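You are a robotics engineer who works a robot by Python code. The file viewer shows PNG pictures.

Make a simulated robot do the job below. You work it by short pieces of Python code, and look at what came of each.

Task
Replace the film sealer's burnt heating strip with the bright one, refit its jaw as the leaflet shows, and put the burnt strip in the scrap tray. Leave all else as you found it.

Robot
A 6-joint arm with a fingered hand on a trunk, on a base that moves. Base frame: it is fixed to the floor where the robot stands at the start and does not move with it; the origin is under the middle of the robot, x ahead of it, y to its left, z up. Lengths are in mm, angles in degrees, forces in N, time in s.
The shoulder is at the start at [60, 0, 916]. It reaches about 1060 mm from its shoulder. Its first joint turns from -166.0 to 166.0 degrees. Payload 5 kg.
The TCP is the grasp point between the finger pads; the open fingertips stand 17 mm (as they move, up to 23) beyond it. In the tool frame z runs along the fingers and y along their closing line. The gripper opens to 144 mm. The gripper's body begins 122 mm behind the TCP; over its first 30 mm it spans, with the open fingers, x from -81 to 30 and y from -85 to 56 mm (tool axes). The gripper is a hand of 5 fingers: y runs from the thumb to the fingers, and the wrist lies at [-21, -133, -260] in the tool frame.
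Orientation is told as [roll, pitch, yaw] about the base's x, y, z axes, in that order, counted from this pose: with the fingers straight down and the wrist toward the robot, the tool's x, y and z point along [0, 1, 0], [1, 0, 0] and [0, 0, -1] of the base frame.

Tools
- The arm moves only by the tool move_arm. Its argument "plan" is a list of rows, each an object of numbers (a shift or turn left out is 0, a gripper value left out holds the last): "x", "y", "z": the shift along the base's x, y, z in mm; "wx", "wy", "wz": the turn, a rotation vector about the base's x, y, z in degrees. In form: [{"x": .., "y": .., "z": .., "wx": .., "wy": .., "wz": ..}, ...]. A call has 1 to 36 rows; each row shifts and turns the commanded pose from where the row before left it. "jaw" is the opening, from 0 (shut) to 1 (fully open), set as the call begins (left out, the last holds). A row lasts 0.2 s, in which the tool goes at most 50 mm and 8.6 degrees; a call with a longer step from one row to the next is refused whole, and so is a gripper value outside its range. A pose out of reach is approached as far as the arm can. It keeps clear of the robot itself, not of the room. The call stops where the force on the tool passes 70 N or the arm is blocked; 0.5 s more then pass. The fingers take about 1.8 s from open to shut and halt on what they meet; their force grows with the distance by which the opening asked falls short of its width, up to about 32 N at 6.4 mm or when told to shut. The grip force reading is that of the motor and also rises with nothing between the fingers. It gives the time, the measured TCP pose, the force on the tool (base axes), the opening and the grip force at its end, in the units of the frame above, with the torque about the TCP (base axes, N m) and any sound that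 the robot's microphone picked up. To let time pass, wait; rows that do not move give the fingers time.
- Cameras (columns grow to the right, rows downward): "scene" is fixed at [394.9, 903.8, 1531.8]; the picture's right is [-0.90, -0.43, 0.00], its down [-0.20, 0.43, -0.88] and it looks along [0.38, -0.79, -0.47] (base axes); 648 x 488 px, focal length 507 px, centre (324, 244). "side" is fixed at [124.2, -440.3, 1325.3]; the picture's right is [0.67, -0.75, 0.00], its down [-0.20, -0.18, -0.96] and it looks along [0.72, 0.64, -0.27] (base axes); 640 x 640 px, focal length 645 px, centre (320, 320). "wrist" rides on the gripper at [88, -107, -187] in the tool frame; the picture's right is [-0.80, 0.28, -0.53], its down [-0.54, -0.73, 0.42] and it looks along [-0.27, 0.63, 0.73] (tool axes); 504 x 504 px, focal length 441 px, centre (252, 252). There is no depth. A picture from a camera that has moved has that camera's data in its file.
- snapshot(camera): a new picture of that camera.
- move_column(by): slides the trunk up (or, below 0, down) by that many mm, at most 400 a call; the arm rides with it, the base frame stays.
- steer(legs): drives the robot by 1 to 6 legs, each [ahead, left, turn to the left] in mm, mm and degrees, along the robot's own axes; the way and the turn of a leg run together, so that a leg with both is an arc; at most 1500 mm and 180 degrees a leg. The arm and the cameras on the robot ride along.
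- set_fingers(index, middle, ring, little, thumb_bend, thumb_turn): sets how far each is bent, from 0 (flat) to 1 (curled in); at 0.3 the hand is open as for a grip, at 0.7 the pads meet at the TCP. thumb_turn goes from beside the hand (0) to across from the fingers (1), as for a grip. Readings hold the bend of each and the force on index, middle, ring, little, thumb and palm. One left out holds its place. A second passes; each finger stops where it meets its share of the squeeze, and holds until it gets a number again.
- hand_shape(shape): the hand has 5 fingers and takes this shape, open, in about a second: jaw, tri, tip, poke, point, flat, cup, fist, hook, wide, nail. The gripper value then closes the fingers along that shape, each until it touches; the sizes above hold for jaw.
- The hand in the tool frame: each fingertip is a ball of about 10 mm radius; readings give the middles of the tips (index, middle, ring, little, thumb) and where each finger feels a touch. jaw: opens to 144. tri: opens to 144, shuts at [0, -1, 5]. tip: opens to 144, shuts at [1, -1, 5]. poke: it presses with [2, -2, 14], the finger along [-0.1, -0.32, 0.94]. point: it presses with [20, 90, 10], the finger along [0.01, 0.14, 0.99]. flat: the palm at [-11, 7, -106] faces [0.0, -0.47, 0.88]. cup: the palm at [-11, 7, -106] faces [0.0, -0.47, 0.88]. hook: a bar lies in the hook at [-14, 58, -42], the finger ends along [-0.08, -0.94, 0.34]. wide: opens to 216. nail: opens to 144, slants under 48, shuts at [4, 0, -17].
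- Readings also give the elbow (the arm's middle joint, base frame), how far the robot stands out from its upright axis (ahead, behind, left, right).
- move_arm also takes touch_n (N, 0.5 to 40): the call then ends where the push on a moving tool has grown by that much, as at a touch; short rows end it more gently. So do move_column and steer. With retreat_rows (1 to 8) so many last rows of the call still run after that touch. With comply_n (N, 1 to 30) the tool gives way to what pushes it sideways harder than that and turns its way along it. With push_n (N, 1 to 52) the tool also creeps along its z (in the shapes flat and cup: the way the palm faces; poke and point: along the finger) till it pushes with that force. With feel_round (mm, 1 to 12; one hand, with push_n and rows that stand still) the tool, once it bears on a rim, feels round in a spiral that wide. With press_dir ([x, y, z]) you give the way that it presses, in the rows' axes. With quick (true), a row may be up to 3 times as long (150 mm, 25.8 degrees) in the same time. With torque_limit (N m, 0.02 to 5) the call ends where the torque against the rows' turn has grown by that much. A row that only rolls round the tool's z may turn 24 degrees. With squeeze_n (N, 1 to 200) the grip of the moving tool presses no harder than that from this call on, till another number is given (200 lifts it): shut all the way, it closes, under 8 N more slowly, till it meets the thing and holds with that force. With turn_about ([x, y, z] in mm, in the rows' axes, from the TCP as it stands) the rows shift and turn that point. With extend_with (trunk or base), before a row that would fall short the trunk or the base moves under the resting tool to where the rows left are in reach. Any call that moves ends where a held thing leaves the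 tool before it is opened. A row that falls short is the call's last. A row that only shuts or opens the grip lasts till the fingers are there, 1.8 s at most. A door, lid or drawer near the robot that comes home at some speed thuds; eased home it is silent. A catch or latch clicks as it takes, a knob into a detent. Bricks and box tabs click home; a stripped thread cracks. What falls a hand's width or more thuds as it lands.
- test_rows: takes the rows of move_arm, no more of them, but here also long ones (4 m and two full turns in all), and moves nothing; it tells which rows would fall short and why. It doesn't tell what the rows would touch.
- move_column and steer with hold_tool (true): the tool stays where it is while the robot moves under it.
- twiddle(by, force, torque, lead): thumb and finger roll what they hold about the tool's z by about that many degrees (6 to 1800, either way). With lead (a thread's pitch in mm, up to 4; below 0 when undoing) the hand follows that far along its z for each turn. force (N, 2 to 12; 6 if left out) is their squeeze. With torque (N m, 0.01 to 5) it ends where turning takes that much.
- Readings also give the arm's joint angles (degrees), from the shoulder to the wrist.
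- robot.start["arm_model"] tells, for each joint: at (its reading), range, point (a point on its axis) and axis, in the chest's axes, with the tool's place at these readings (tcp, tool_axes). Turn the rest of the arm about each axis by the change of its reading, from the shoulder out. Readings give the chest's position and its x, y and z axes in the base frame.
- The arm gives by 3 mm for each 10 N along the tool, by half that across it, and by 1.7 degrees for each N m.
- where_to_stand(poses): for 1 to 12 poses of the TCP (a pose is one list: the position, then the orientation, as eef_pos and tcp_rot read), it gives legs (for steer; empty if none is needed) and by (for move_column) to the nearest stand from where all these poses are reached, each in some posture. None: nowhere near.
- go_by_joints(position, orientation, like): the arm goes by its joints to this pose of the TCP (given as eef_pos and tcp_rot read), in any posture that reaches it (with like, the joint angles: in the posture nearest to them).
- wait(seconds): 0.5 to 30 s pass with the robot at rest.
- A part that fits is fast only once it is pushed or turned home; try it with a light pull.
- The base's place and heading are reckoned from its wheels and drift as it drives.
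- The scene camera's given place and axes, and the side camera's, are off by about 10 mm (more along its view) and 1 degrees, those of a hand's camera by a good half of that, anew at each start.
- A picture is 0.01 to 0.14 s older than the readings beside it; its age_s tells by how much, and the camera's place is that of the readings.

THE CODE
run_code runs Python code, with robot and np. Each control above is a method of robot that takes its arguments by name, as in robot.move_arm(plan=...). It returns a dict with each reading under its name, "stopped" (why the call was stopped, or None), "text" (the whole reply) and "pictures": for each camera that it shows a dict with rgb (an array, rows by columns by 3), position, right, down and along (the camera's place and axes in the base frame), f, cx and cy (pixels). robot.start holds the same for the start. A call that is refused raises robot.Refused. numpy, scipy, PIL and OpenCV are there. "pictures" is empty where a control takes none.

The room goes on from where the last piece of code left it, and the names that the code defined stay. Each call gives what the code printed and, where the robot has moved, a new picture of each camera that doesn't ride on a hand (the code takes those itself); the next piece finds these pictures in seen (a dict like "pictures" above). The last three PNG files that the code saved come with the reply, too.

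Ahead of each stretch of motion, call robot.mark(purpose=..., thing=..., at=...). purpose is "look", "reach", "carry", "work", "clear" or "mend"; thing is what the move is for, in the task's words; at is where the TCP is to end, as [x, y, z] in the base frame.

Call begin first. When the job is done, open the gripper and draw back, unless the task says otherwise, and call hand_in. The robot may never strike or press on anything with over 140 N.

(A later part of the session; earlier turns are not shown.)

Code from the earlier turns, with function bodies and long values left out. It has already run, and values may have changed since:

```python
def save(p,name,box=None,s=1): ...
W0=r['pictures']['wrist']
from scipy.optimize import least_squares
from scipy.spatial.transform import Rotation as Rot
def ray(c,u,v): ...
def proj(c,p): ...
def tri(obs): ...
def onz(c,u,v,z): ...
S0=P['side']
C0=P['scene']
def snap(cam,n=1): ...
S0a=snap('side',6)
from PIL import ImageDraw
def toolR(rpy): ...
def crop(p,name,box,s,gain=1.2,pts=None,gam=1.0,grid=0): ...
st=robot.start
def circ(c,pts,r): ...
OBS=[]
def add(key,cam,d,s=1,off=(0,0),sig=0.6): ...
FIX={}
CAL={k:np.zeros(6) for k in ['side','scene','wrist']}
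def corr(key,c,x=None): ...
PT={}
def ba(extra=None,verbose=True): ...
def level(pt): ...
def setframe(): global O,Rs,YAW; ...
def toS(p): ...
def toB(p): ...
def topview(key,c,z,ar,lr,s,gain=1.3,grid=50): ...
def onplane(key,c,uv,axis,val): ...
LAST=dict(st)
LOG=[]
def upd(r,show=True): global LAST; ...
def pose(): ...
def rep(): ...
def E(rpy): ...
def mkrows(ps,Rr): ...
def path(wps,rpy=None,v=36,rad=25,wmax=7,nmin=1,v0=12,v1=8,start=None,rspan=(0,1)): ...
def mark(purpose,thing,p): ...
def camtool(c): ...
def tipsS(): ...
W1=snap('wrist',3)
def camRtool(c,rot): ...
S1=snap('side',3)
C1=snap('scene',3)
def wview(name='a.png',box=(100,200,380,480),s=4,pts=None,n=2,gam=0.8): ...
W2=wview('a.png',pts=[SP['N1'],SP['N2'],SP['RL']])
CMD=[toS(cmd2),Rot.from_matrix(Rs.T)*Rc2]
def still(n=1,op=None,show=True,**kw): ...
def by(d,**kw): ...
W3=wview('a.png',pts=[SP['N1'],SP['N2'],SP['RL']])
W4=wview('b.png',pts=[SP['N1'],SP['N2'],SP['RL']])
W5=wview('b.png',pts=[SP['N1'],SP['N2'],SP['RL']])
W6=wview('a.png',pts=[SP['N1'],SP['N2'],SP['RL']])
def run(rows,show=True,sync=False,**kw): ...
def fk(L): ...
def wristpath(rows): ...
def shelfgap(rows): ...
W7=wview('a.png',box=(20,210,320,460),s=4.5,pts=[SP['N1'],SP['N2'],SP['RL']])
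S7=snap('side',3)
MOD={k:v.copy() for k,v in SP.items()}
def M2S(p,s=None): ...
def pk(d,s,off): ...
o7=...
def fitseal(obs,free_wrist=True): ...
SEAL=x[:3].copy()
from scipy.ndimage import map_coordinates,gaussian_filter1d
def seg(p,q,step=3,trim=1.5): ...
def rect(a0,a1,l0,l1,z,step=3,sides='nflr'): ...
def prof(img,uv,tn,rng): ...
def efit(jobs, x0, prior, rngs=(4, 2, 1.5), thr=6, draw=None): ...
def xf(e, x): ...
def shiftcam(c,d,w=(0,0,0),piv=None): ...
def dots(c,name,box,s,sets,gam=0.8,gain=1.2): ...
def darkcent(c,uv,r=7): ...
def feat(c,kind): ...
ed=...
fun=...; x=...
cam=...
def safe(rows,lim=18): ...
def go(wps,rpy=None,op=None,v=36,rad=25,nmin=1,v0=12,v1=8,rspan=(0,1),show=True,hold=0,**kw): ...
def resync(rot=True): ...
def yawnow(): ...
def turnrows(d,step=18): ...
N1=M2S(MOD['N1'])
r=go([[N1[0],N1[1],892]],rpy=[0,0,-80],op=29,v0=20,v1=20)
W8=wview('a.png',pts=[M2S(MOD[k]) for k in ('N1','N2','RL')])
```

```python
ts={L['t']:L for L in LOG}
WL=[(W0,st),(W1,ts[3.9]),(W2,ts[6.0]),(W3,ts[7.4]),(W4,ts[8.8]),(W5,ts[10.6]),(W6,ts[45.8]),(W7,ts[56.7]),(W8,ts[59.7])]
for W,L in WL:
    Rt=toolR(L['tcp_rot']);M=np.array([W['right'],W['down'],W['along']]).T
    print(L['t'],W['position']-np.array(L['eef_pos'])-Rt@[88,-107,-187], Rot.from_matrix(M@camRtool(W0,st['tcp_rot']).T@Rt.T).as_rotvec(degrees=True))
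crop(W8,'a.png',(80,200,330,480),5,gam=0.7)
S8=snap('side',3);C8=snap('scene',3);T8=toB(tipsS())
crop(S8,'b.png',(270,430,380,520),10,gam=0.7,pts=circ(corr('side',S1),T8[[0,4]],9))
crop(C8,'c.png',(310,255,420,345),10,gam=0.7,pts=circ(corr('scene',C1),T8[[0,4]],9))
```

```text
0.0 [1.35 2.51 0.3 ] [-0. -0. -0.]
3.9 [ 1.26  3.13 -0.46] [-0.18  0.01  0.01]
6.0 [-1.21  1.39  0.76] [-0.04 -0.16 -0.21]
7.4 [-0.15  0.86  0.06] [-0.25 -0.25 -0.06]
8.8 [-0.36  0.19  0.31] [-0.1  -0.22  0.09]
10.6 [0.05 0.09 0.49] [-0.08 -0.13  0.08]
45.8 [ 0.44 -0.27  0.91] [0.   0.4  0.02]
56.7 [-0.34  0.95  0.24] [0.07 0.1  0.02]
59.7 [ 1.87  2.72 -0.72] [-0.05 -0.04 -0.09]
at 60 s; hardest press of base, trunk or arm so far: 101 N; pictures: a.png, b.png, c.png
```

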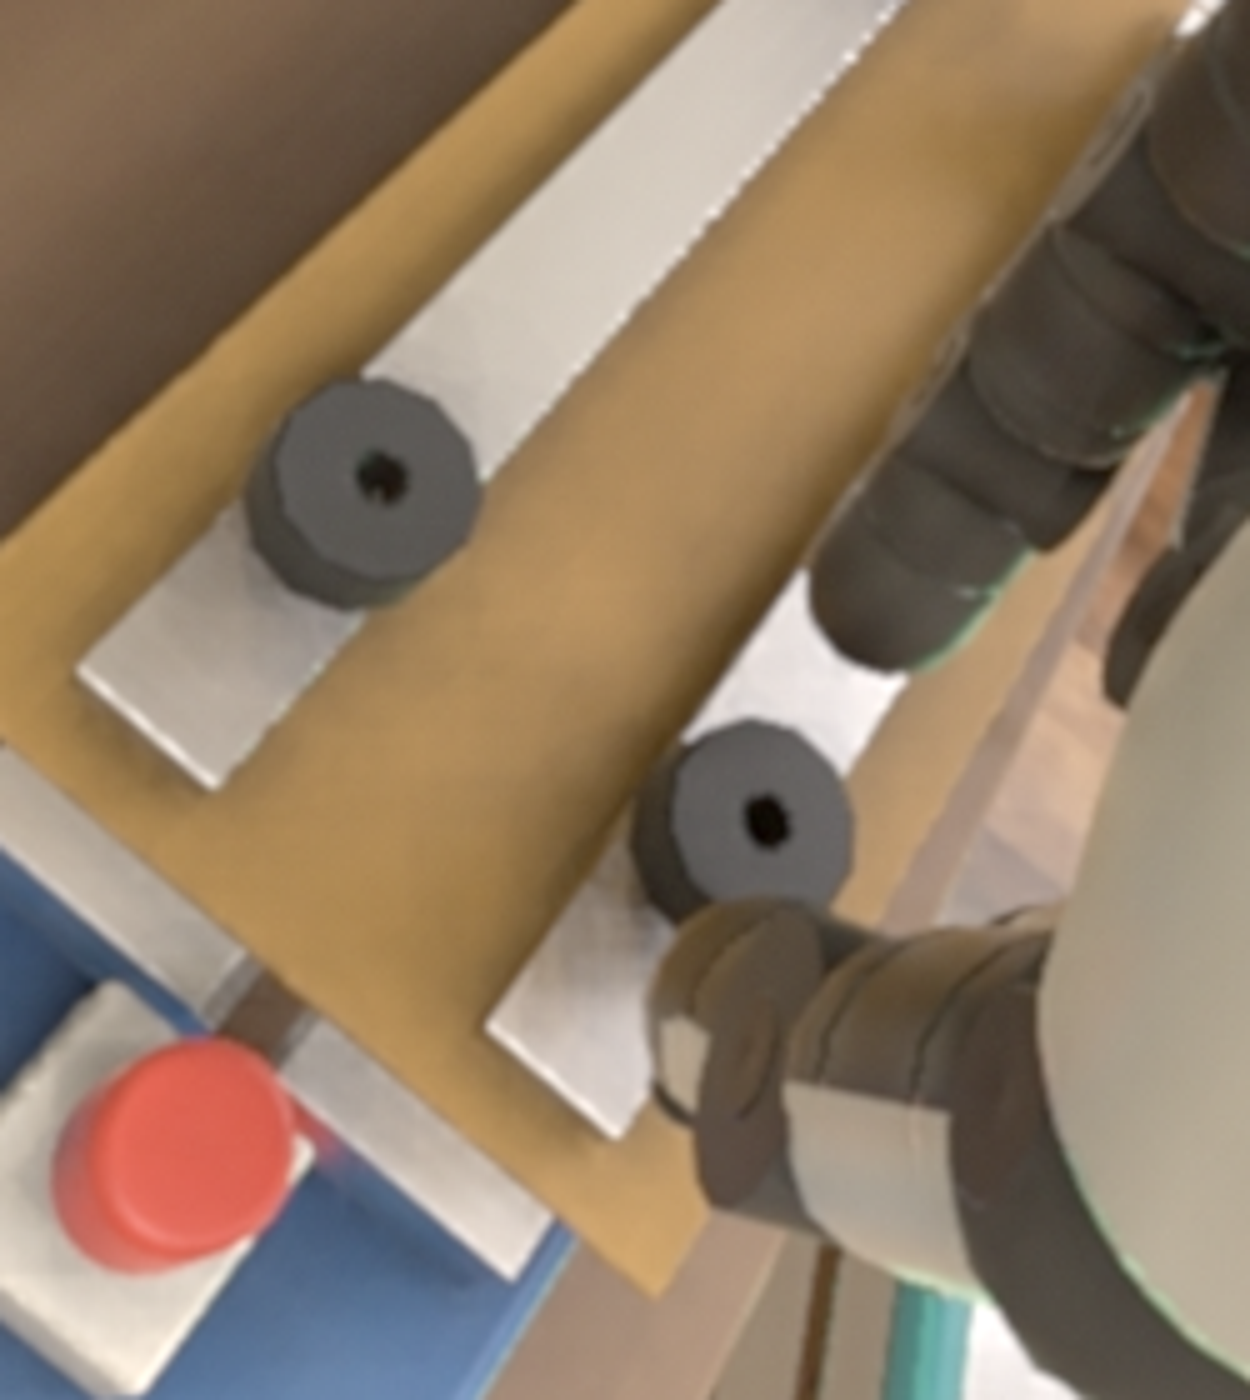

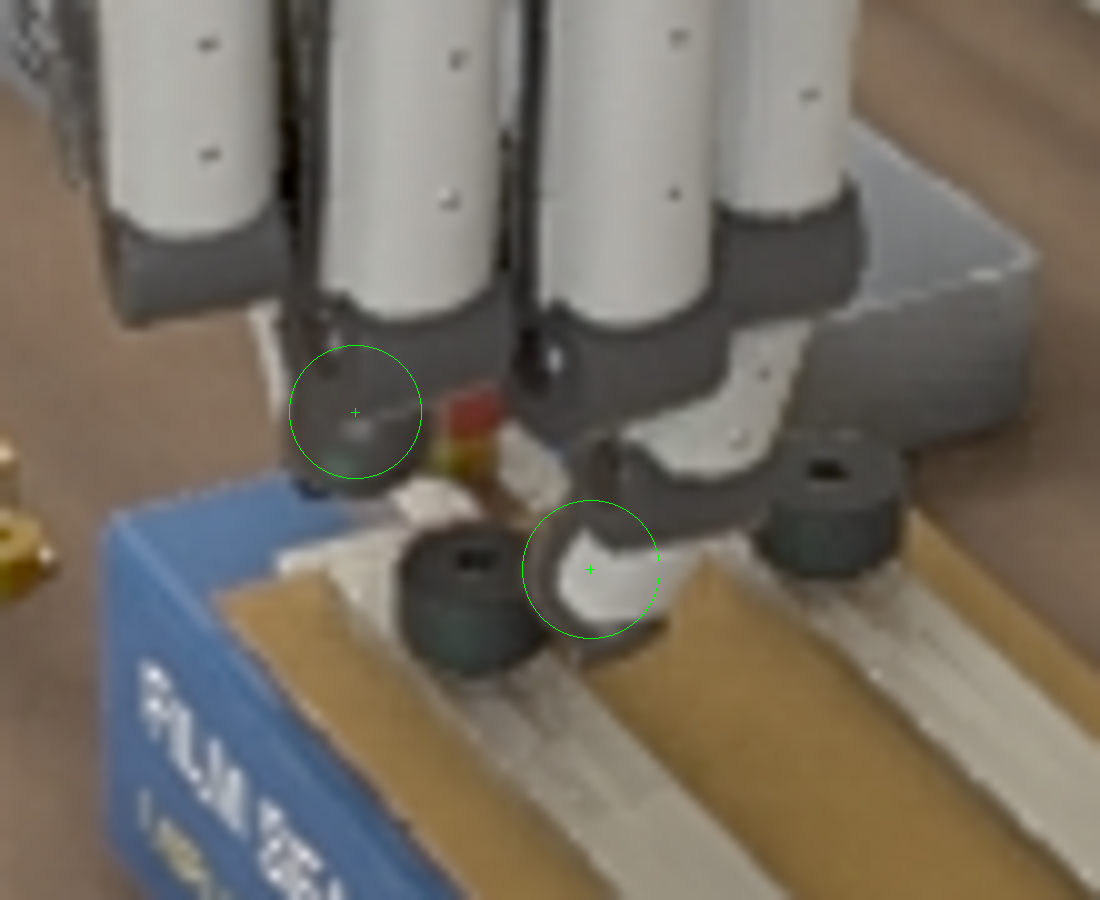

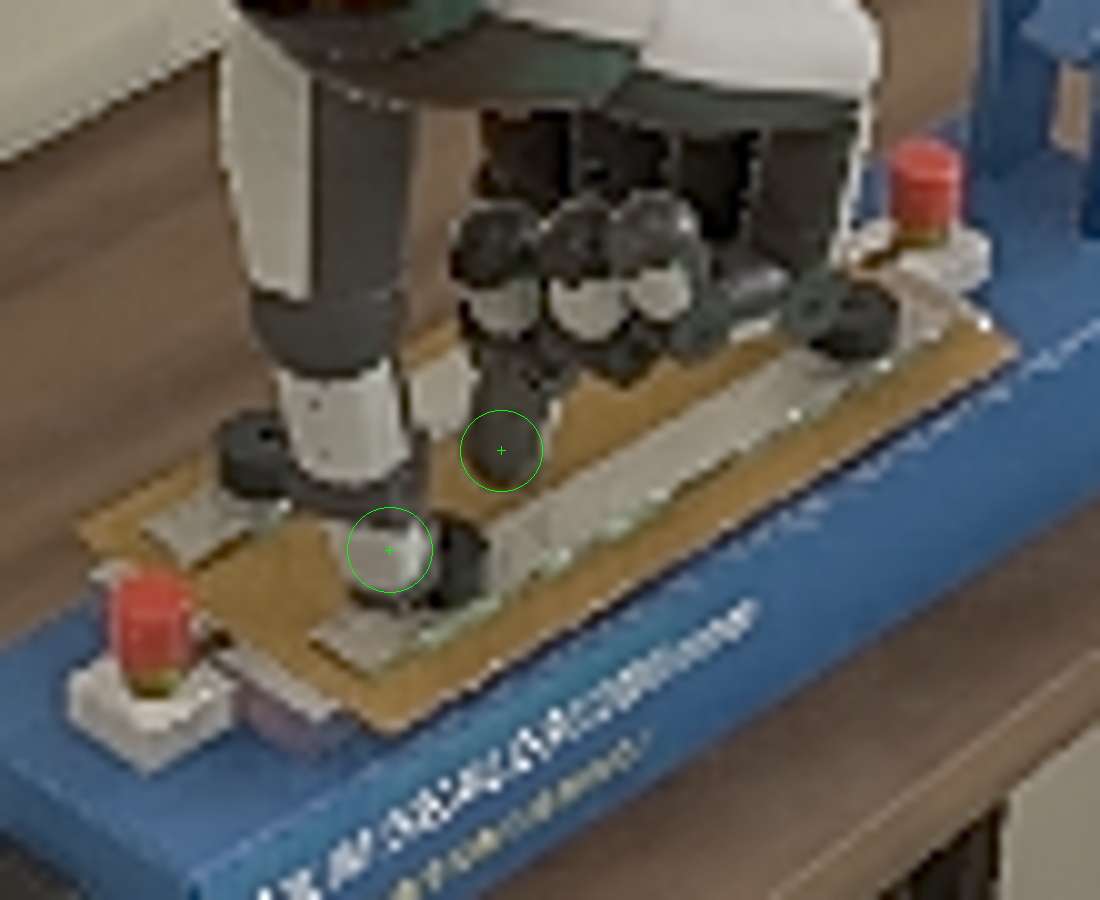

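```python
MNT0=np.mean([camRtool(W,L['tcp_rot']) for W,L in WL],0);u_,_,vt=np.linalg.svd(MNT0);MNT0=u_@vt
CP=np.array([88,-107,-187.])
def toolpose(W,L):   # mean of both readings, base frame
    M=np.array([W['right'],W['down'],W['along']]).T;u_,_,vt=np.linalg.svd(M);R1=Rot.from_matrix(u_@vt@MNT0.T);R2=Rot.from_matrix(toolR(L['tcp_rot']))
    R=Rot.concatenate([R1,R2]).mean().as_matrix()
    return 0.5*(np.array(L['eef_pos'])+W['position']-R1.apply(CP)),R
def wcam(p,R,m=None):
    m=CAL['wrist'] if m is None else m
    M=R@MNT0;M2=M@Rot.from_rotvec(np.radians(m[3:6])).as_matrix()
    return dict(position=p+R@CP+M@m[:3],right=M2[:,0],down=M2[:,1],along=M2[:,2],f=W0['f'],cx=252.,cy=252.)
IM={'0':(W0,st),'1':(W1,ts[3.9]),'2':(W2,ts[6.0]),'3':(W3,ts[7.4]),'5':(W5,ts[10.6]),'7':(W7,ts[56.7]),'8':(W8,ts[59.7])}
TP={k:toolpose(*v) for k,v in IM.items()}
OB=[]  # cam key, image key, sealer state, name, uv, sigma
for k,c,n,uv,sg in OBS:
    ik='1' if (n in('ti1','tt1') or (k=='wrist' and np.allclose(c['position'],W1['position']))) else '0'
    OB.append((k,ik,0,n[:2] if n in FIX else n,uv,sg))
def ad(k,ik,ss,d,s,off,sg):
    for n,uv in d.items(): OB.append((k,ik,ss,n,np.array(uv,float)/s+off,sg))
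for k,c,d in o7: ad(k,'7',1,d,1,(0,0),0.5)
ad('wrist','7',1,dict(ti=(1073,470)),4.5,(20,210),1)
ad('wrist','2',0,dict(N1=(610,619),RL=(291,200),Sfl=(489,96),Snl=(216,678),Anl=(335,594),Afl=(387,476),Bnl=(474,268),Bfl=(518,175),ti=(638,460)),4,(100,200),.5)
ad('wrist','3',0,dict(N1=(596,615),RL=(277,190),Sfl=(478,93),Snl=(198,668),Anl=(318,587),Afl=(374,470),Bnl=(463,263),Bfl=(507,172)),4,(100,200),.5)
ad('wrist','5',0,dict(N1=(595,612),RL=(274,189),Sfl=(477,93),Snl=(198,667),Anl=(317,586),Afl=(373,468),Bnl=(462,262),Bfl=(506,171)),4,(100,200),.5)
ad('wrist','8',1,dict(N1=(767,821),N2=(381,476),RL=(200,1138),Snl=(659,1297),Anl=(619,1138),Afl=(487,1025),Bnl=(216,789),Bfl=(77,667),ti=(893,589)),5,(80,200),.5)
ad('side','8',1,dict(ti=(598,578),tt=(358,420)),10,(270,430),1);ad('scene','8',1,dict(ti=(503,452)),10,(310,255),.7)
ad('side','2',0,dict(ti=(692,708),tt=(358,797)),9,(250,410),.7);ad('scene','2',0,dict(ti=(390,540)),10,(310,255),.7)
TIPI=dict(ti=0,tm=1,tr=2,tl=3,tt=4)
names=[n for n in PT]; iks=list(IM)
PS={n:toS(PT[n]) for n in names}
def unpack(x):
    cal=dict(side=x[:6],scene=x[6:12],wrist=x[12:18]);sl=x[18:21];k=21
    dl={i:x[k+6*j:k+6*j+6] for j,i in enumerate(iks)};k+=6*len(iks)
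    return cal,sl,dl,{n:x[k+3*j:k+3*j+3] for j,n in enumerate(names)}
def f(x):
    cal,sl,dl,pt=unpack(x)
    tp={i:(TP[i][0]+dl[i][:3],Rot.from_rotvec(dl[i][3:],degrees=True).as_matrix()@TP[i][1]) for i in iks}
    cam={'side':corr('side',S0,cal['side']),'scene':corr('scene',C0,cal['scene'])}
    wc={i:wcam(*tp[i],cal['wrist']) for i in iks};r=[]
    for k,ik,ss,n,uv,sg in OB:
        if n in TIPI: p=tp[ik][0]+tp[ik][1]@np.array(IM[ik][1]['fingertips'][TIPI[n]]);sg=np.hypot(sg,1.3 if k=='wrist' else .5)
        elif n in pt: p=toB(M2S(pt[n]+([0,0,.25] if n=='N1' else 0),sl) if ss else pt[n])
        else: continue
        r.append((proj(wc[ik] if k=='wrist' else cam[k],p)-uv)/sg)
    for k in cal: r.append(cal[k]/(np.array([5,5,7,.6,.6,.6]) if k=='wrist' else np.array([7,7,14,.8,.8,.8])))
    for i in iks: r.append(dl[i]/[.8,.8,.5,.1,.1,.1])
    r.append(np.array(level(pt)))
    return np.concatenate(r)
x0=np.concatenate([CAL['side'],CAL['scene'],CAL['wrist'],SEAL,np.zeros(6*len(iks))]+[PS[n] for n in names])
s=least_squares(f,x0,loss='soft_l1',f_scale=1.5);cal,sl,dl,pt=unpack(s.x)
sd=unpack(np.sqrt(np.diag(np.linalg.inv(s.jac.T@s.jac))))
print(cal,sd[0]['wrist'],sl,np.sqrt(np.mean(s.fun**2)))
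for i in iks: print(i,dl[i],'true',toS(TP[i][0]+dl[i][:3]),'eef',toS(IM[i][1]['eef_pos']))
for n in names: print(n,pt[n],sd[3][n])
```

```text
{'side': array([ 2.98,  1.27,  7.09, -0.24,  0.43, -0.05]), 'scene': array([  0.16,   2.3 , -12.05,  -0.93,   0.51,  -0.11]), 'wrist': array([ 3.35, -0.52,  6.71,  0.22, -0.6 ,  0.71])} [0.79 0.93 1.15 0.18 0.16 0.18] [10.82  1.3  -2.91] 0.5733470239610093
0 [ 0.13  0.39 -0.04  0.04 -0.01  0.01] true [-148.4   -62.67 1000.23] eef [-148.49  -64.44 1000.2 ]
1 [-0.03  0.69 -0.09 -0.01  0.04 -0.  ] true [-27.55  69.7  915.28] eef [-27.35  67.64 915.5 ]
2 [ 0.38 -0.18  0.26  0.01 -0.03 -0.03] true [-25.96  71.88 872.61] eef [-25.54  71.64 871.9 ]
3 [-0.19 -0.56  0.08 -0.03 -0.01  0.01] true [-25.66  69.66 872.55] eef [-25.79  70.18 872.1 ]
5 [-0.18 -0.62  0.06 -0.01 -0.02  0.02] true [-26.    69.57 872.88] eef [-26.2   70.15 872.5 ]
7 [-0.49  0.33 -0.19  0.01  0.01 -0.01] true [-11.25  73.31 907.51] eef [-10.05  72.7  907.8 ]
8 [ 0.35 -0.07 -0.05 -0.01 -0.01  0.01] true [-13.22  72.39 890.01] eef [-13.99  70.62 890.5 ]
Afr [-18.61 -97.18 859.24] [0.81 0.74 0.63]
Anl [-35.74 101.73 859.3 ] [0.55 0.5  0.59]
Anr [-36.3  -97.01 859.16] [0.82 0.77 0.63]
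Bfr [ 35.23 -97.47 859.21] [0.91 0.8  0.65]
Bnl [ 17.95 101.86 859.04] [0.59 0.51 0.6 ]
Bnr [ 18.84 -97.68 859.  ] [0.93 0.79 0.66]
E1 [-16.04 221.97 804.4 ] [1.1  1.11 1.09]
Kfl [ 42.98 160.97 838.36] [1.13 0.87 0.89]
Knl [-43.3  160.19 838.54] [0.89 0.95 0.88]
Knlb [-43.86 159.23 785.72] [0.98 1.02 1.18]
L1 [ 227.71  271.5  1444.44] [2.44 2.27 2.14]
L2 [ 228.13 -147.59 1444.35] [2.49 1.93 2.14]
L3 [  78.89 -148.12 1184.8 ] [1.72 1.63 1.26]
L4 [  77.73  272.64 1184.92] [1.72 1.9  1.28]
N1 [-27.15  71.92 873.67] [0.5  0.46 0.54]
N2 [ 26.91  72.08 873.63] [0.55 0.51 0.56]
N3 [-27.38 -67.54 873.67] [0.7  0.67 0.58]
N4 [ 26.45 -67.73 873.64] [0.79 0.7  0.59]
RL [  0.05 131.61 874.74] [0.62 0.57 0.56]
RR [  -0.45 -127.05  874.91] [0.85 0.92 0.61]
Sfl [ 50.26 109.67 854.29] [0.74 0.57 0.66]
Sfr [  49.3  -106.02  854.34] [0.96 0.82 0.65]
Snl [-49.78 109.54 854.32] [0.57 0.53 0.59]
Snr [ -50.12 -105.88  854.33] [0.78 0.75 0.63]
Tfr [172.37 209.37 808.98] [1.9  1.54 1.37]
Tnl [ 77.76 513.07 808.97] [2.48 2.4  1.37]
Tnr [ 75.66 209.61 808.94] [1.6  1.38 1.37]
Afl [-17.9  101.55 859.46] [0.57 0.5  0.66]
Bfl [ 35.89 101.83 859.66] [0.63 0.54 0.67]
at 60 s; hardest press of base, trunk or arm so far: 101 N; pictures: none, as the robot has not moved
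```

```python
CAL.update(cal)
ctr=np.mean([pt[k] for k in ['N1','N2','N3','N4']],0)*[1,1,0]
SEAL=np.r_[M2S(ctr,sl)[:2],sl[2]];MOD={n:pt[n]-ctr for n in pt};BEN={n:pt[n].copy() for n in pt}
for n,(a,l) in dict(N1=(-27,69.8),N2=(27,69.8),N3=(-27,-69.8),N4=(27,-69.8)).items(): MOD[n]=np.array([a,l,873.65])
MOD['RL']=np.array([0,129.3,874.8]);MOD['RR']=np.array([0,-129.3,874.8])
print(SEAL,{k:M2S(MOD[k]) for k in ['N1','N2','N3','N4','RL','RR']})
def look(n=2):
    c=snap('wrist',n);p,R=toolpose(c,LAST);o=wcam(p,R);o['rgb']=c['rgb'];o['tcp']=toS(p);o['R']=R;o['tips']=np.array(LAST['fingertips']);o['raw']={k:v for k,v in c.items() if k!='rgb'}
    return o
def onzS(c,uv,z): return toS(onz(c,uv[0],uv[1],z))
def tipS(c): return toS(toB(c['tcp'])+c['tips']@c['R'].T)
def wshow(c,name='a.png',box=(100,200,380,480),s=4,pts=(),gam=0.7):
    crop(c,name,box,s,pts=circ(c,toB(tipS(c)[[0,4]]),9)+[proj(c,toB(p)) for p in pts],gam=gam)
CMD[0]=toS(TP['8'][0]+dl['8'][:3])
N1=M2S(MOD['N1'])
r=go([[N1[0],N1[1],884],[N1[0],N1[1],875.3]],rad=3,v=4,v1=1.5,touch_n=2.5);print(r['text'])
W9=look();print(W9['tcp']);wshow(W9,pts=[N1,M2S(MOD['N2'])])
S9=snap('side',3);C9=snap('scene',3)
crop(S9,'b.png',(280,450,370,520),12,gam=0.7)
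```

```text
[10.64  3.5  -2.91] {'N1': array([-12.79,  74.58, 873.65]), 'N2': array([ 41.14,  71.84, 873.65]), 'N3': array([-19.87, -64.84, 873.65]), 'N4': array([ 34.06, -67.58, 873.65]), 'RL': array([ 17.2 , 132.63, 874.8 ]), 'RR': array([   4.08, -125.64,  874.8 ])}
t 61.5 S [-13.26  74.67 876.6 ] rpy [  0.2   -0.1  -80.26] F [ 0.07 -0.82  0.3 ] M [-0.04  0.04 -0.02] open 26.5 grip 0.0 ff [0.6, 0.1, 0.0, 0.1, 0.1, 0.1] STOP: stopped in row 5: the force on the tool changed by as much as was asked; the commanded pose now lies on the row's line, as far along as the tool got
   cmd [-12.79  74.58 876.6 ] [  0.   0. -80.]
t: 61.5
eef_pos: [710.9, 73.8, 876.6]
tcp_rot: [0.2, -0.1, -99.1]
wrist_force: [-0.2, -0.8, 0.3]
moment: [-0.03, 0.05, -0.02]
opening: 26.5
finger_force: 0.0
shape: tip
bend: [0.61, 0.93, 0.95, 0.96, 0.63, 1.0]
finger forces: [0.6, 0.1, 0.0, 0.1, 0.1, 0.1]
fingertips: [[-0.1, 24.5, 5.9], [-11.8, -5.4, -67.1], [-36.4, -9.9, -78.9], [-51.5, -12.1, -87.5], [-0.6, -24.3, 4.0]]
touch: [[3.8, 27.6, 18.0], -, -, -, -]
joint angles: [-17.7, 42.7, 0.0, 53.9, -76.8, 124.5, 72.4]
elbow: [315.1, 87.0, 1145.5]
joints allow a turn about the tool's z of: [20.0, -210.0]
trunk travel left (down, up): [-323.0, 267.0]
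robot x, y, heading: [1.4, -0.8, 0.2]
stands out: [835.0, 319.0, 319.0, 319.0]
chest position: [1.6, 1.0, 913.7]
chest axes: [[1.0, 0.0, -0.0015], [0.0, 1.0, -0.0009], [0.0015, 0.0009, 1.0]]
hardest press of base, trunk or arm so far: 101 N
stops so far: 2
stopped in row 5: the force on the tool changed by as much as was asked; the commanded pose now lies on the row's line, as far along as the tool got
[-13.54  75.01 877.49]
at 62 s; hardest press of base, trunk or arm so far: 101 N; pictures: scene, side, a.png, b.png
```

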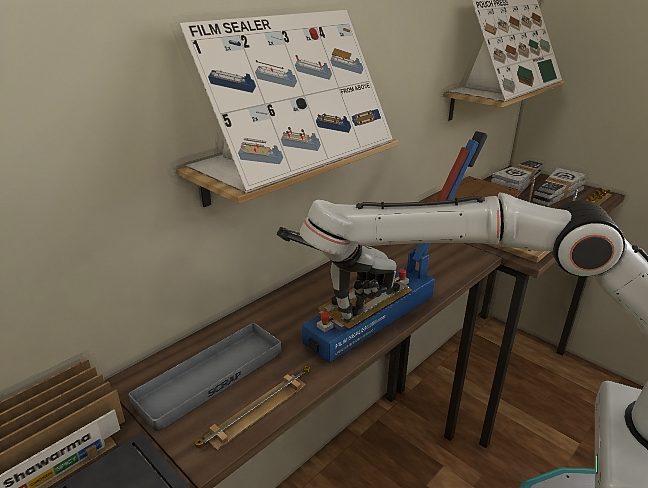

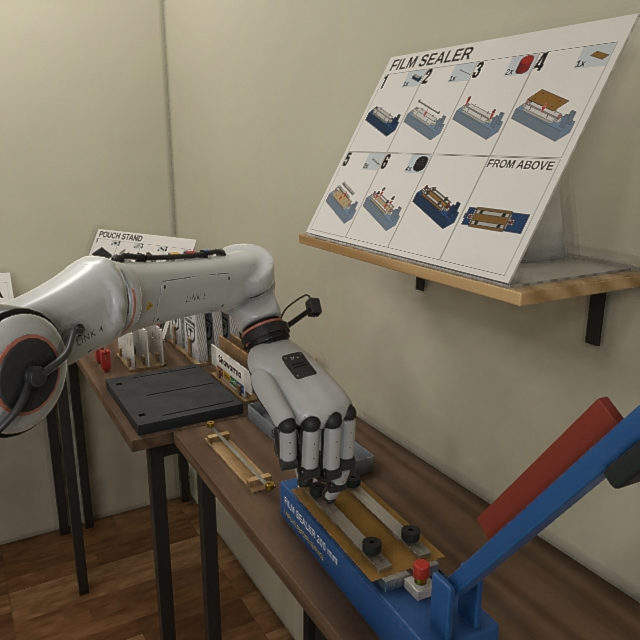

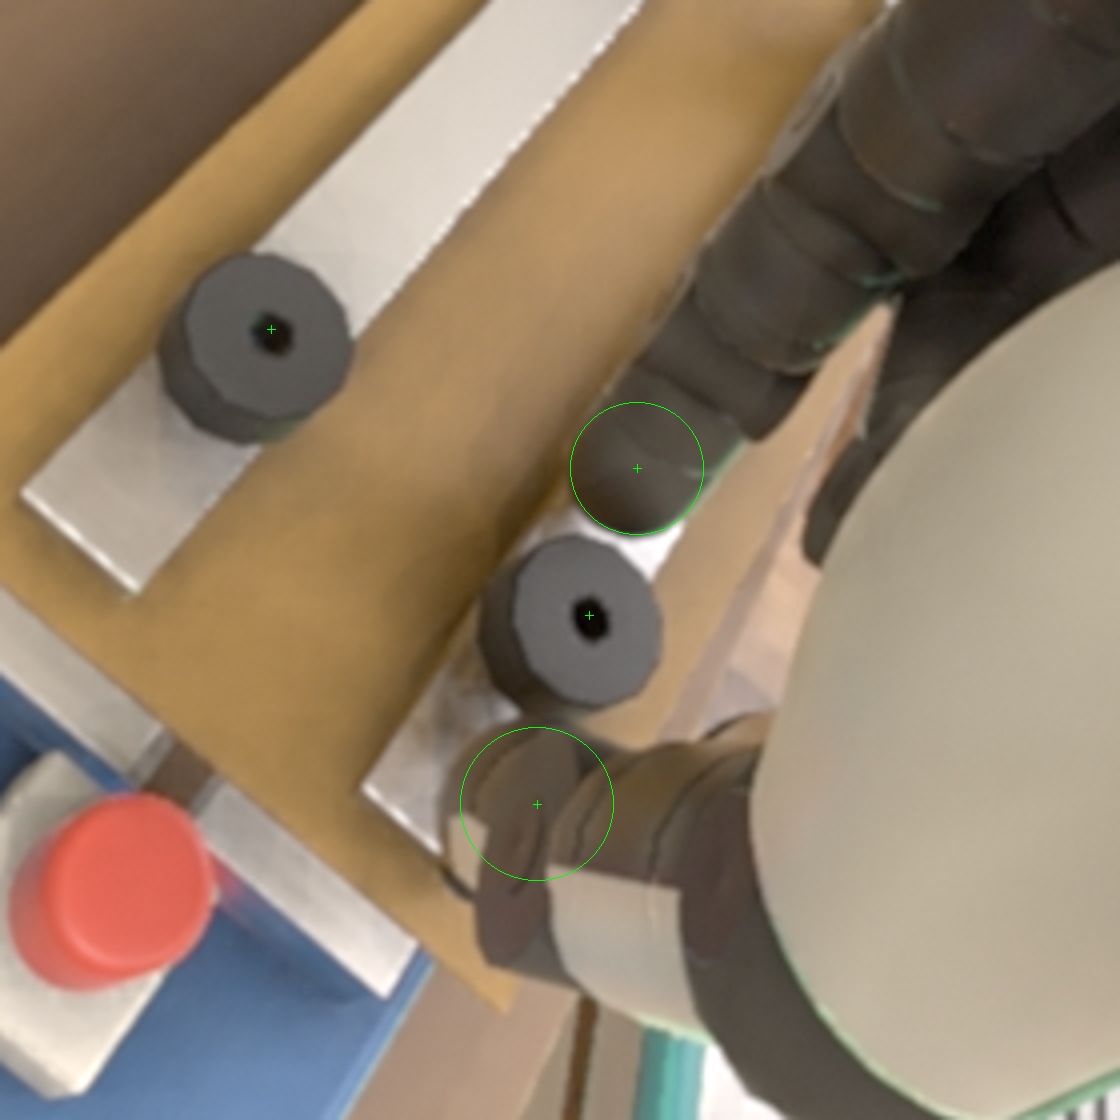

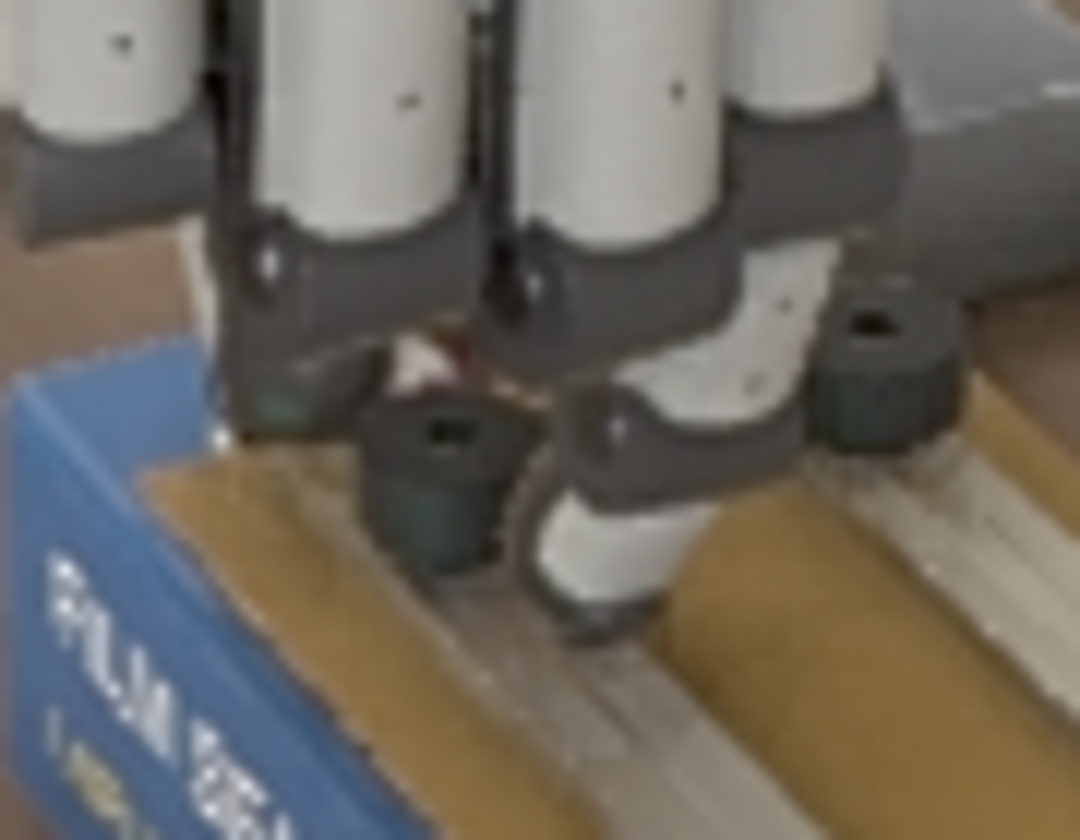

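```python
mark('work','black nut, front left',[N1[0],N1[1],877.3])
r=go([[N1[0]+0.4,N1[1],877.3]],op=0,squeeze_n=8,hold=3);print([l for l in r['text'].split('\n') if l.startswith(('touch','fingertips','mean'))])
Wa=look();wshow(Wa,'a.png',pts=[N1]);print(Wa['tcp'])
```

```text
t 63.5 S [-13.2   74.48 876.9 ] rpy [  0.1   -0.1  -80.26] F [-1.11  0.15  0.2 ] M [ 0.04  0.06 -0.01] open 16.0 grip 7.8 ff [7.0, 0.0, 0.0, 0.0, 7.6, 0.1] STOP: None
   cmd [-12.39  74.58 877.3 ] [  0.   0. -80.]
['mean force: [-0.42, -0.52, 0.71]', 'fingertips: [[0.8, 18.4, 5.9], [-11.4, -2.9, -83.5], [-36.2, -7.2, -91.6], [-52.2, -8.3, -100.5], [-0.2, -19.0, 3.6]]', 'touch: [[0.1, 10.8, 6.5], -, -, -, [0.8, -10.6, 4.2]]']
[-13.48  74.86 877.74]
at 64 s; hardest press of base, trunk or arm so far: 101 N; pictures: scene, side, a.png
```

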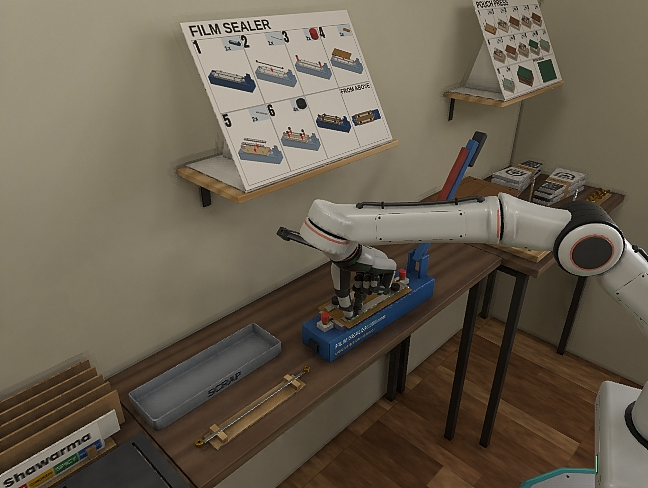

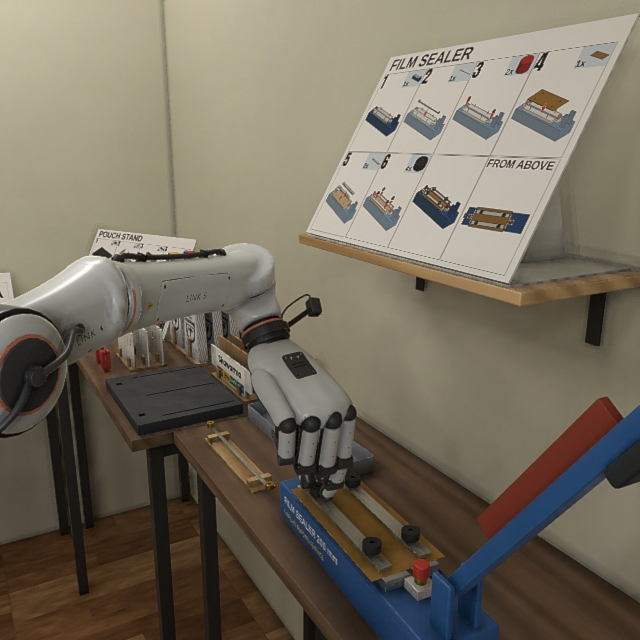

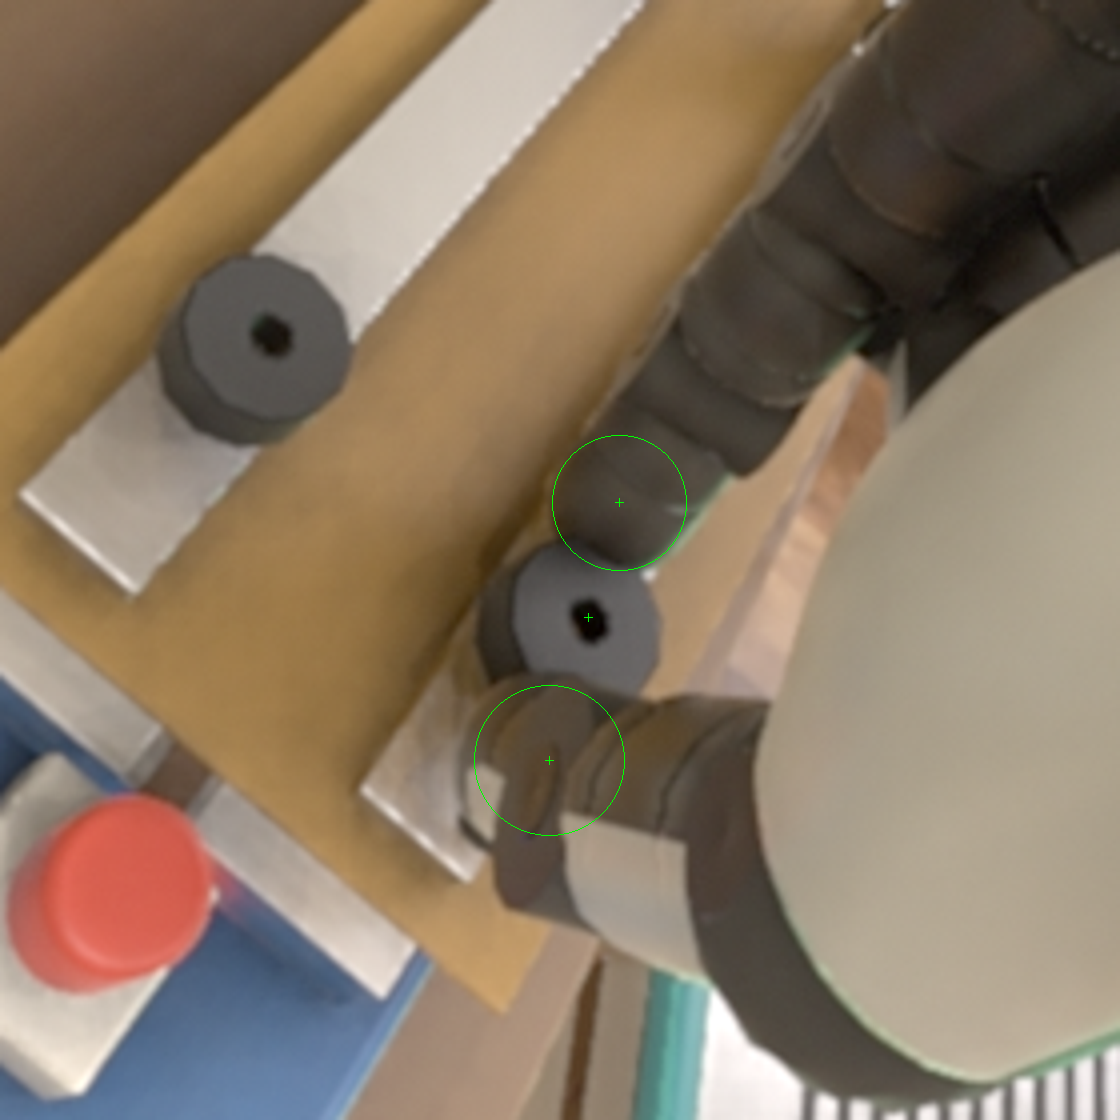

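```python
def info(r,keys=('touch','fingertips','mean')): print('   ',[l for l in r['text'].split('\n') if l.startswith(keys)])
def sidecheck(names=('N1','N2','N3','N4')):
    S=snap('side',2);cam=corr('side',S)
    print('   side',[(k,(darkcent(S,proj(cam,toB(M2S(MOD[k]))),3)-proj(cam,toB(M2S(MOD[k])))).round(2)) for k in names]);return S
sidecheck(('N2','N3','N4'))
rows=turnrows(150,14);print(shelfgap(rows).min())
r=run(safe(rows),torque_limit=0.4);info(r)
Wb=look();wshow(Wb,'a.png',pts=[N1]);print(Wb['tcp'],darkcent(Wb,proj(Wb,toB(N1)),8),darkcent(Wa,proj(Wa,toB(N1)),8))
Sb=sidecheck();crop(Sb,'b.png',(280,450,370,520),12,gam=0.7)
```

```text
side [('N2', array([0.02, 0.14])), ('N3', array([-0.  ,  0.11])), ('N4', array([-0.09,  0.3 ]))]
67.69668649035299
t 66.5 S [-11.29  73.54 877.4 ] rpy [-0.5  -0.1  69.84] F [-1.2   0.43 -0.5 ] M [ 0.   -0.01 -0.03] open 16.2 grip 7.8 ff [7.3, 0.1, 0.1, 0.0, 7.5, 0.0] STOP: None
   cmd [-12.39  74.58 877.3 ] [ 0.  0. 70.]
    ['fingertips: [[0.8, 18.4, 5.9], [-11.4, -2.9, -83.5], [-36.6, -7.1, -93.5], [-52.2, -8.3, -100.5], [0.8, -18.8, 4.5]]', 'touch: [[0.4, 10.7, 6.3], -, -, -, [0.8, -10.1, 4.3]]']
[-10.91  73.83 877.65] [246.11 354.36] [247.39 355.13]
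   side [('N1', array([1.43, 0.86])), ('N2', array([-0.05,  0.15])), ('N3', array([-0.01,  0.08])), ('N4', array([-0.05,  0.29]))]
at 66 s; hardest press of base, trunk or arm so far: 101 N; pictures: scene, side, a.png, b.png
```

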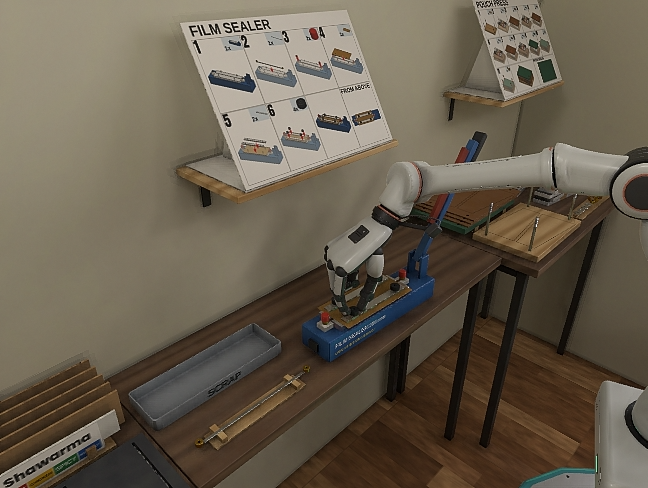

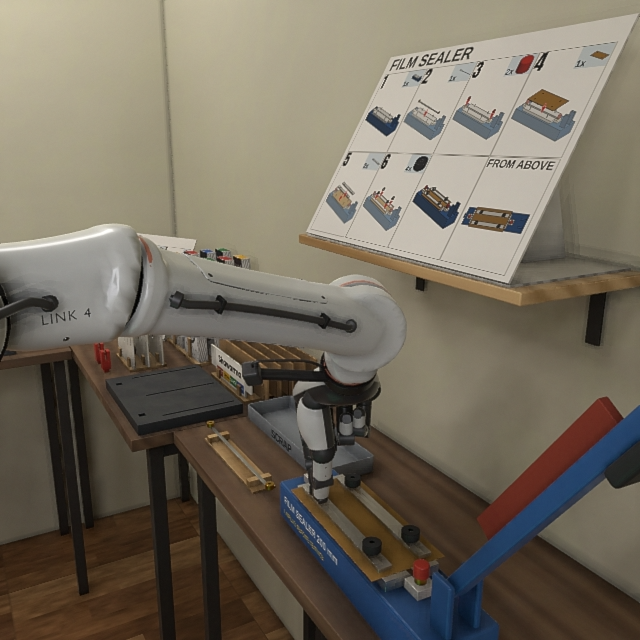

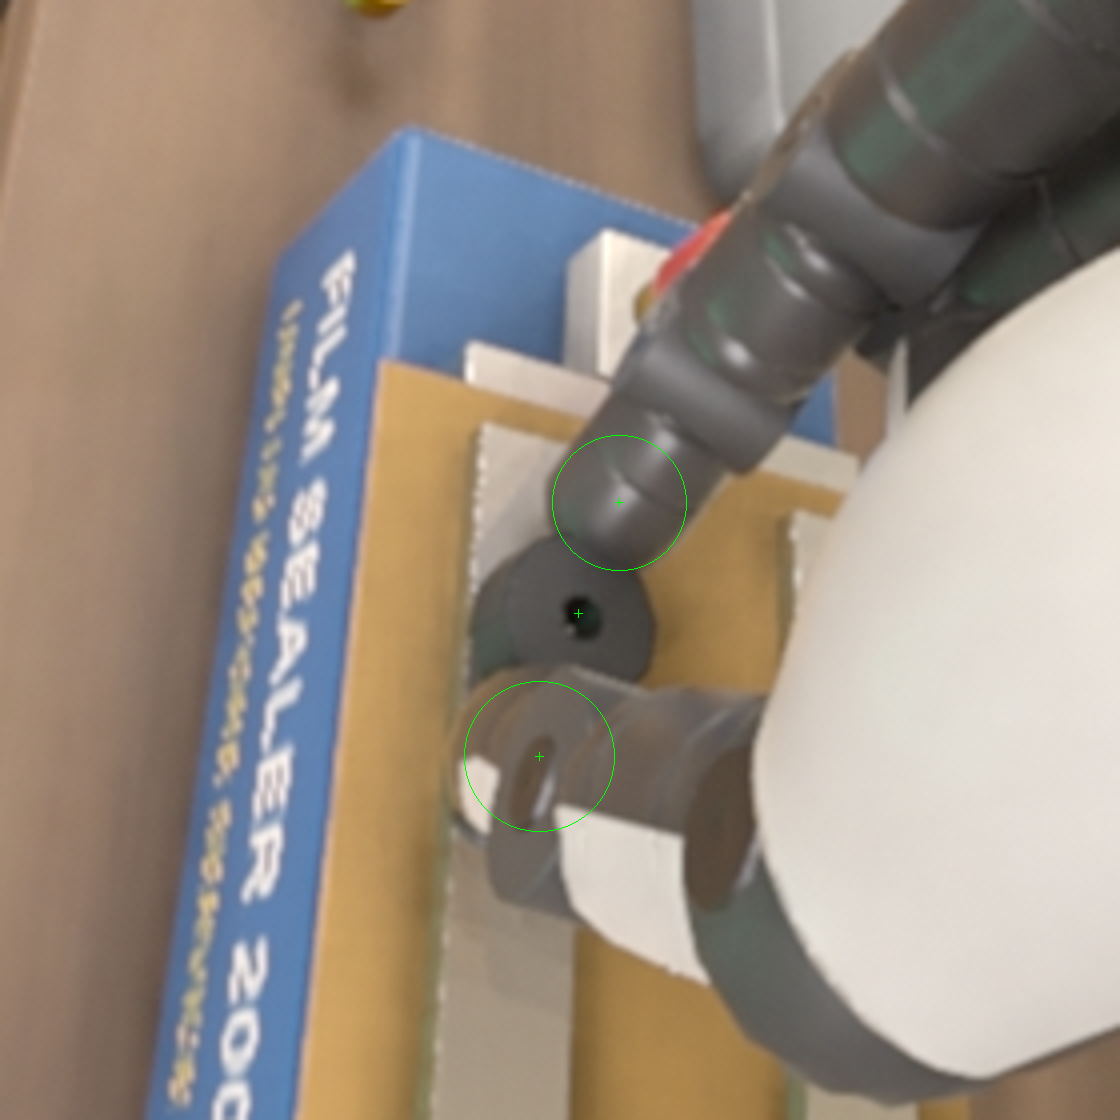

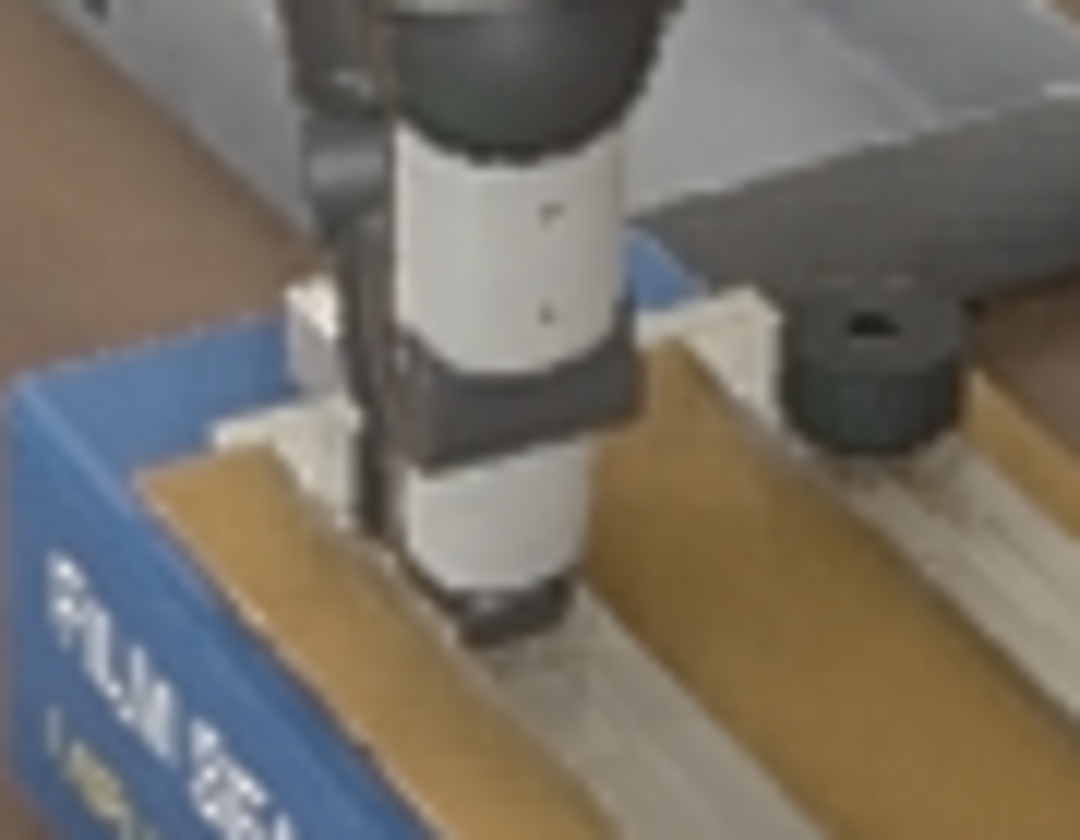

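```python
def pulltest(d=4,n=2.5):
    z0=CMD[0].copy()
    r=run([dict(z=d/4)]*4,show=False,touch_n=n)
    print('  pull: z',pose()[0][2],'F',np.array(r['wrist_force'])@Rs,'open',r['opening'],r['stopped'])
    return r['stopped'] is None
def regrip(ctr,yaw,op=28,sq=8):
    # open, swing back to yaw while settling on ctr, shut
    d=ctr-CMD[0];db=Rs@d
    rows=[dict(x=float(db[0]),y=float(db[1]),z=float(db[2])),dict(x=0)]+turnrows(yaw-yawnow(),22)
    r=run(safe(rows),show=False,jaw=op/144)
    if r['stopped']: rep();raise RuntimeError(r['stopped'])
    c=look()
    r=run([dict(x=0)],show=False,jaw=0,squeeze_n=sq)
    if r['stopped']: rep();raise RuntimeError(r['stopped'])
    return c
def stroke(yaw,lim=0.3,step=16,dz=0):
    r=run(safe(turnrows(yaw-yawnow(),step)),show=False,torque_limit=lim)
    print('  stroke: t',r['t'],'p',pose()[0],'yaw',pose()[1].as_euler('xyz',degrees=True)[2].round(1),'F',np.array(r['wrist_force'])@Rs,'Mz',r['moment'][2],'open',r['opening'],r['finger forces'],r['stopped'])
    return r
def rise(c,k,ref):
    J=proj(c,toB(M2S(MOD[k])+[0,0,1]))-proj(c,toB(M2S(MOD[k])))
    d=[darkcent(c,proj(c,toB(M2S(MOD[n])+[0,0,h])),8)-proj(c,toB(M2S(MOD[n]))) for n,h in ((k,rise.h),(ref,0))]
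    rise.h=float((d[0]-d[1])@J/(J@J));return rise.h
rise.h=0
print('rise before',rise(W9,'N1','N2'))
free=pulltest()
if not free:
    c=regrip(np.array([N1[0],N1[1],877.6]),-80);print('rise',rise(c,'N1','N2'),c['tcp']);rep();info(LAST)
    wshow(c,'a.png',pts=[N1])
    stroke(75);sidecheck(('N2','N3','N4'))
    free=pulltest()
c=look();wshow(c,'b.png',pts=[N1])
```

```text
rise before 0.090826707099644
  pull: z 877.6 F [ 0.76 -0.37  0.5 ] open 16.2 stopped in row 3: the force on the tool changed by as much as was asked; the commanded pose now lies on the row's line, as far along as the tool got
rise 0.2117383877801889 [-13.54  73.91 879.44]
t 72.9 S [-13.69  72.83 879.  ] rpy [  0.1   -0.2  -80.06] F [ 0.3 -1.8  0.2] M [-0.06  0.03  0.  ] open 17.2 grip 8.1 ff [8.0, 0.0, 0.0, 0.0, 6.3, 0.0] STOP: None
    ['mean force: [-0.15, -1.02, 0.19]', 'fingertips: [[0.9, 18.0, 6.0], [-11.8, -5.8, -74.1], [-35.2, -9.9, -85.2], [-50.9, -9.4, -93.1], [0.1, -21.1, 4.1]]', 'touch: [[-1.7, 11.0, 6.3], -, -, -, [1.7, -11.4, 5.8]]']
  stroke: t 75.9 p [-11.25  72.18 878.8 ] yaw 75.2 F [ 1.51  0.83 -0.2 ] Mz -0.03 open 16.4 [7.5, 0.0, 0.1, 0.1, 5.6, 0.0] None
   side [('N2', array([-0.04,  0.15])), ('N3', array([-0.05,  0.13])), ('N4', array([-0.  ,  0.27]))]
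  pull: z 879.2 F [0.15 1.42 0.5 ] open 16.3 stopped in row 4: the force on the tool changed by as much as was asked; the commanded pose now lies on the row's line, as far along as the tool got
at 77 s; hardest press of base, trunk or arm so far: 101 N; pictures: scene, side, a.png, b.png
```

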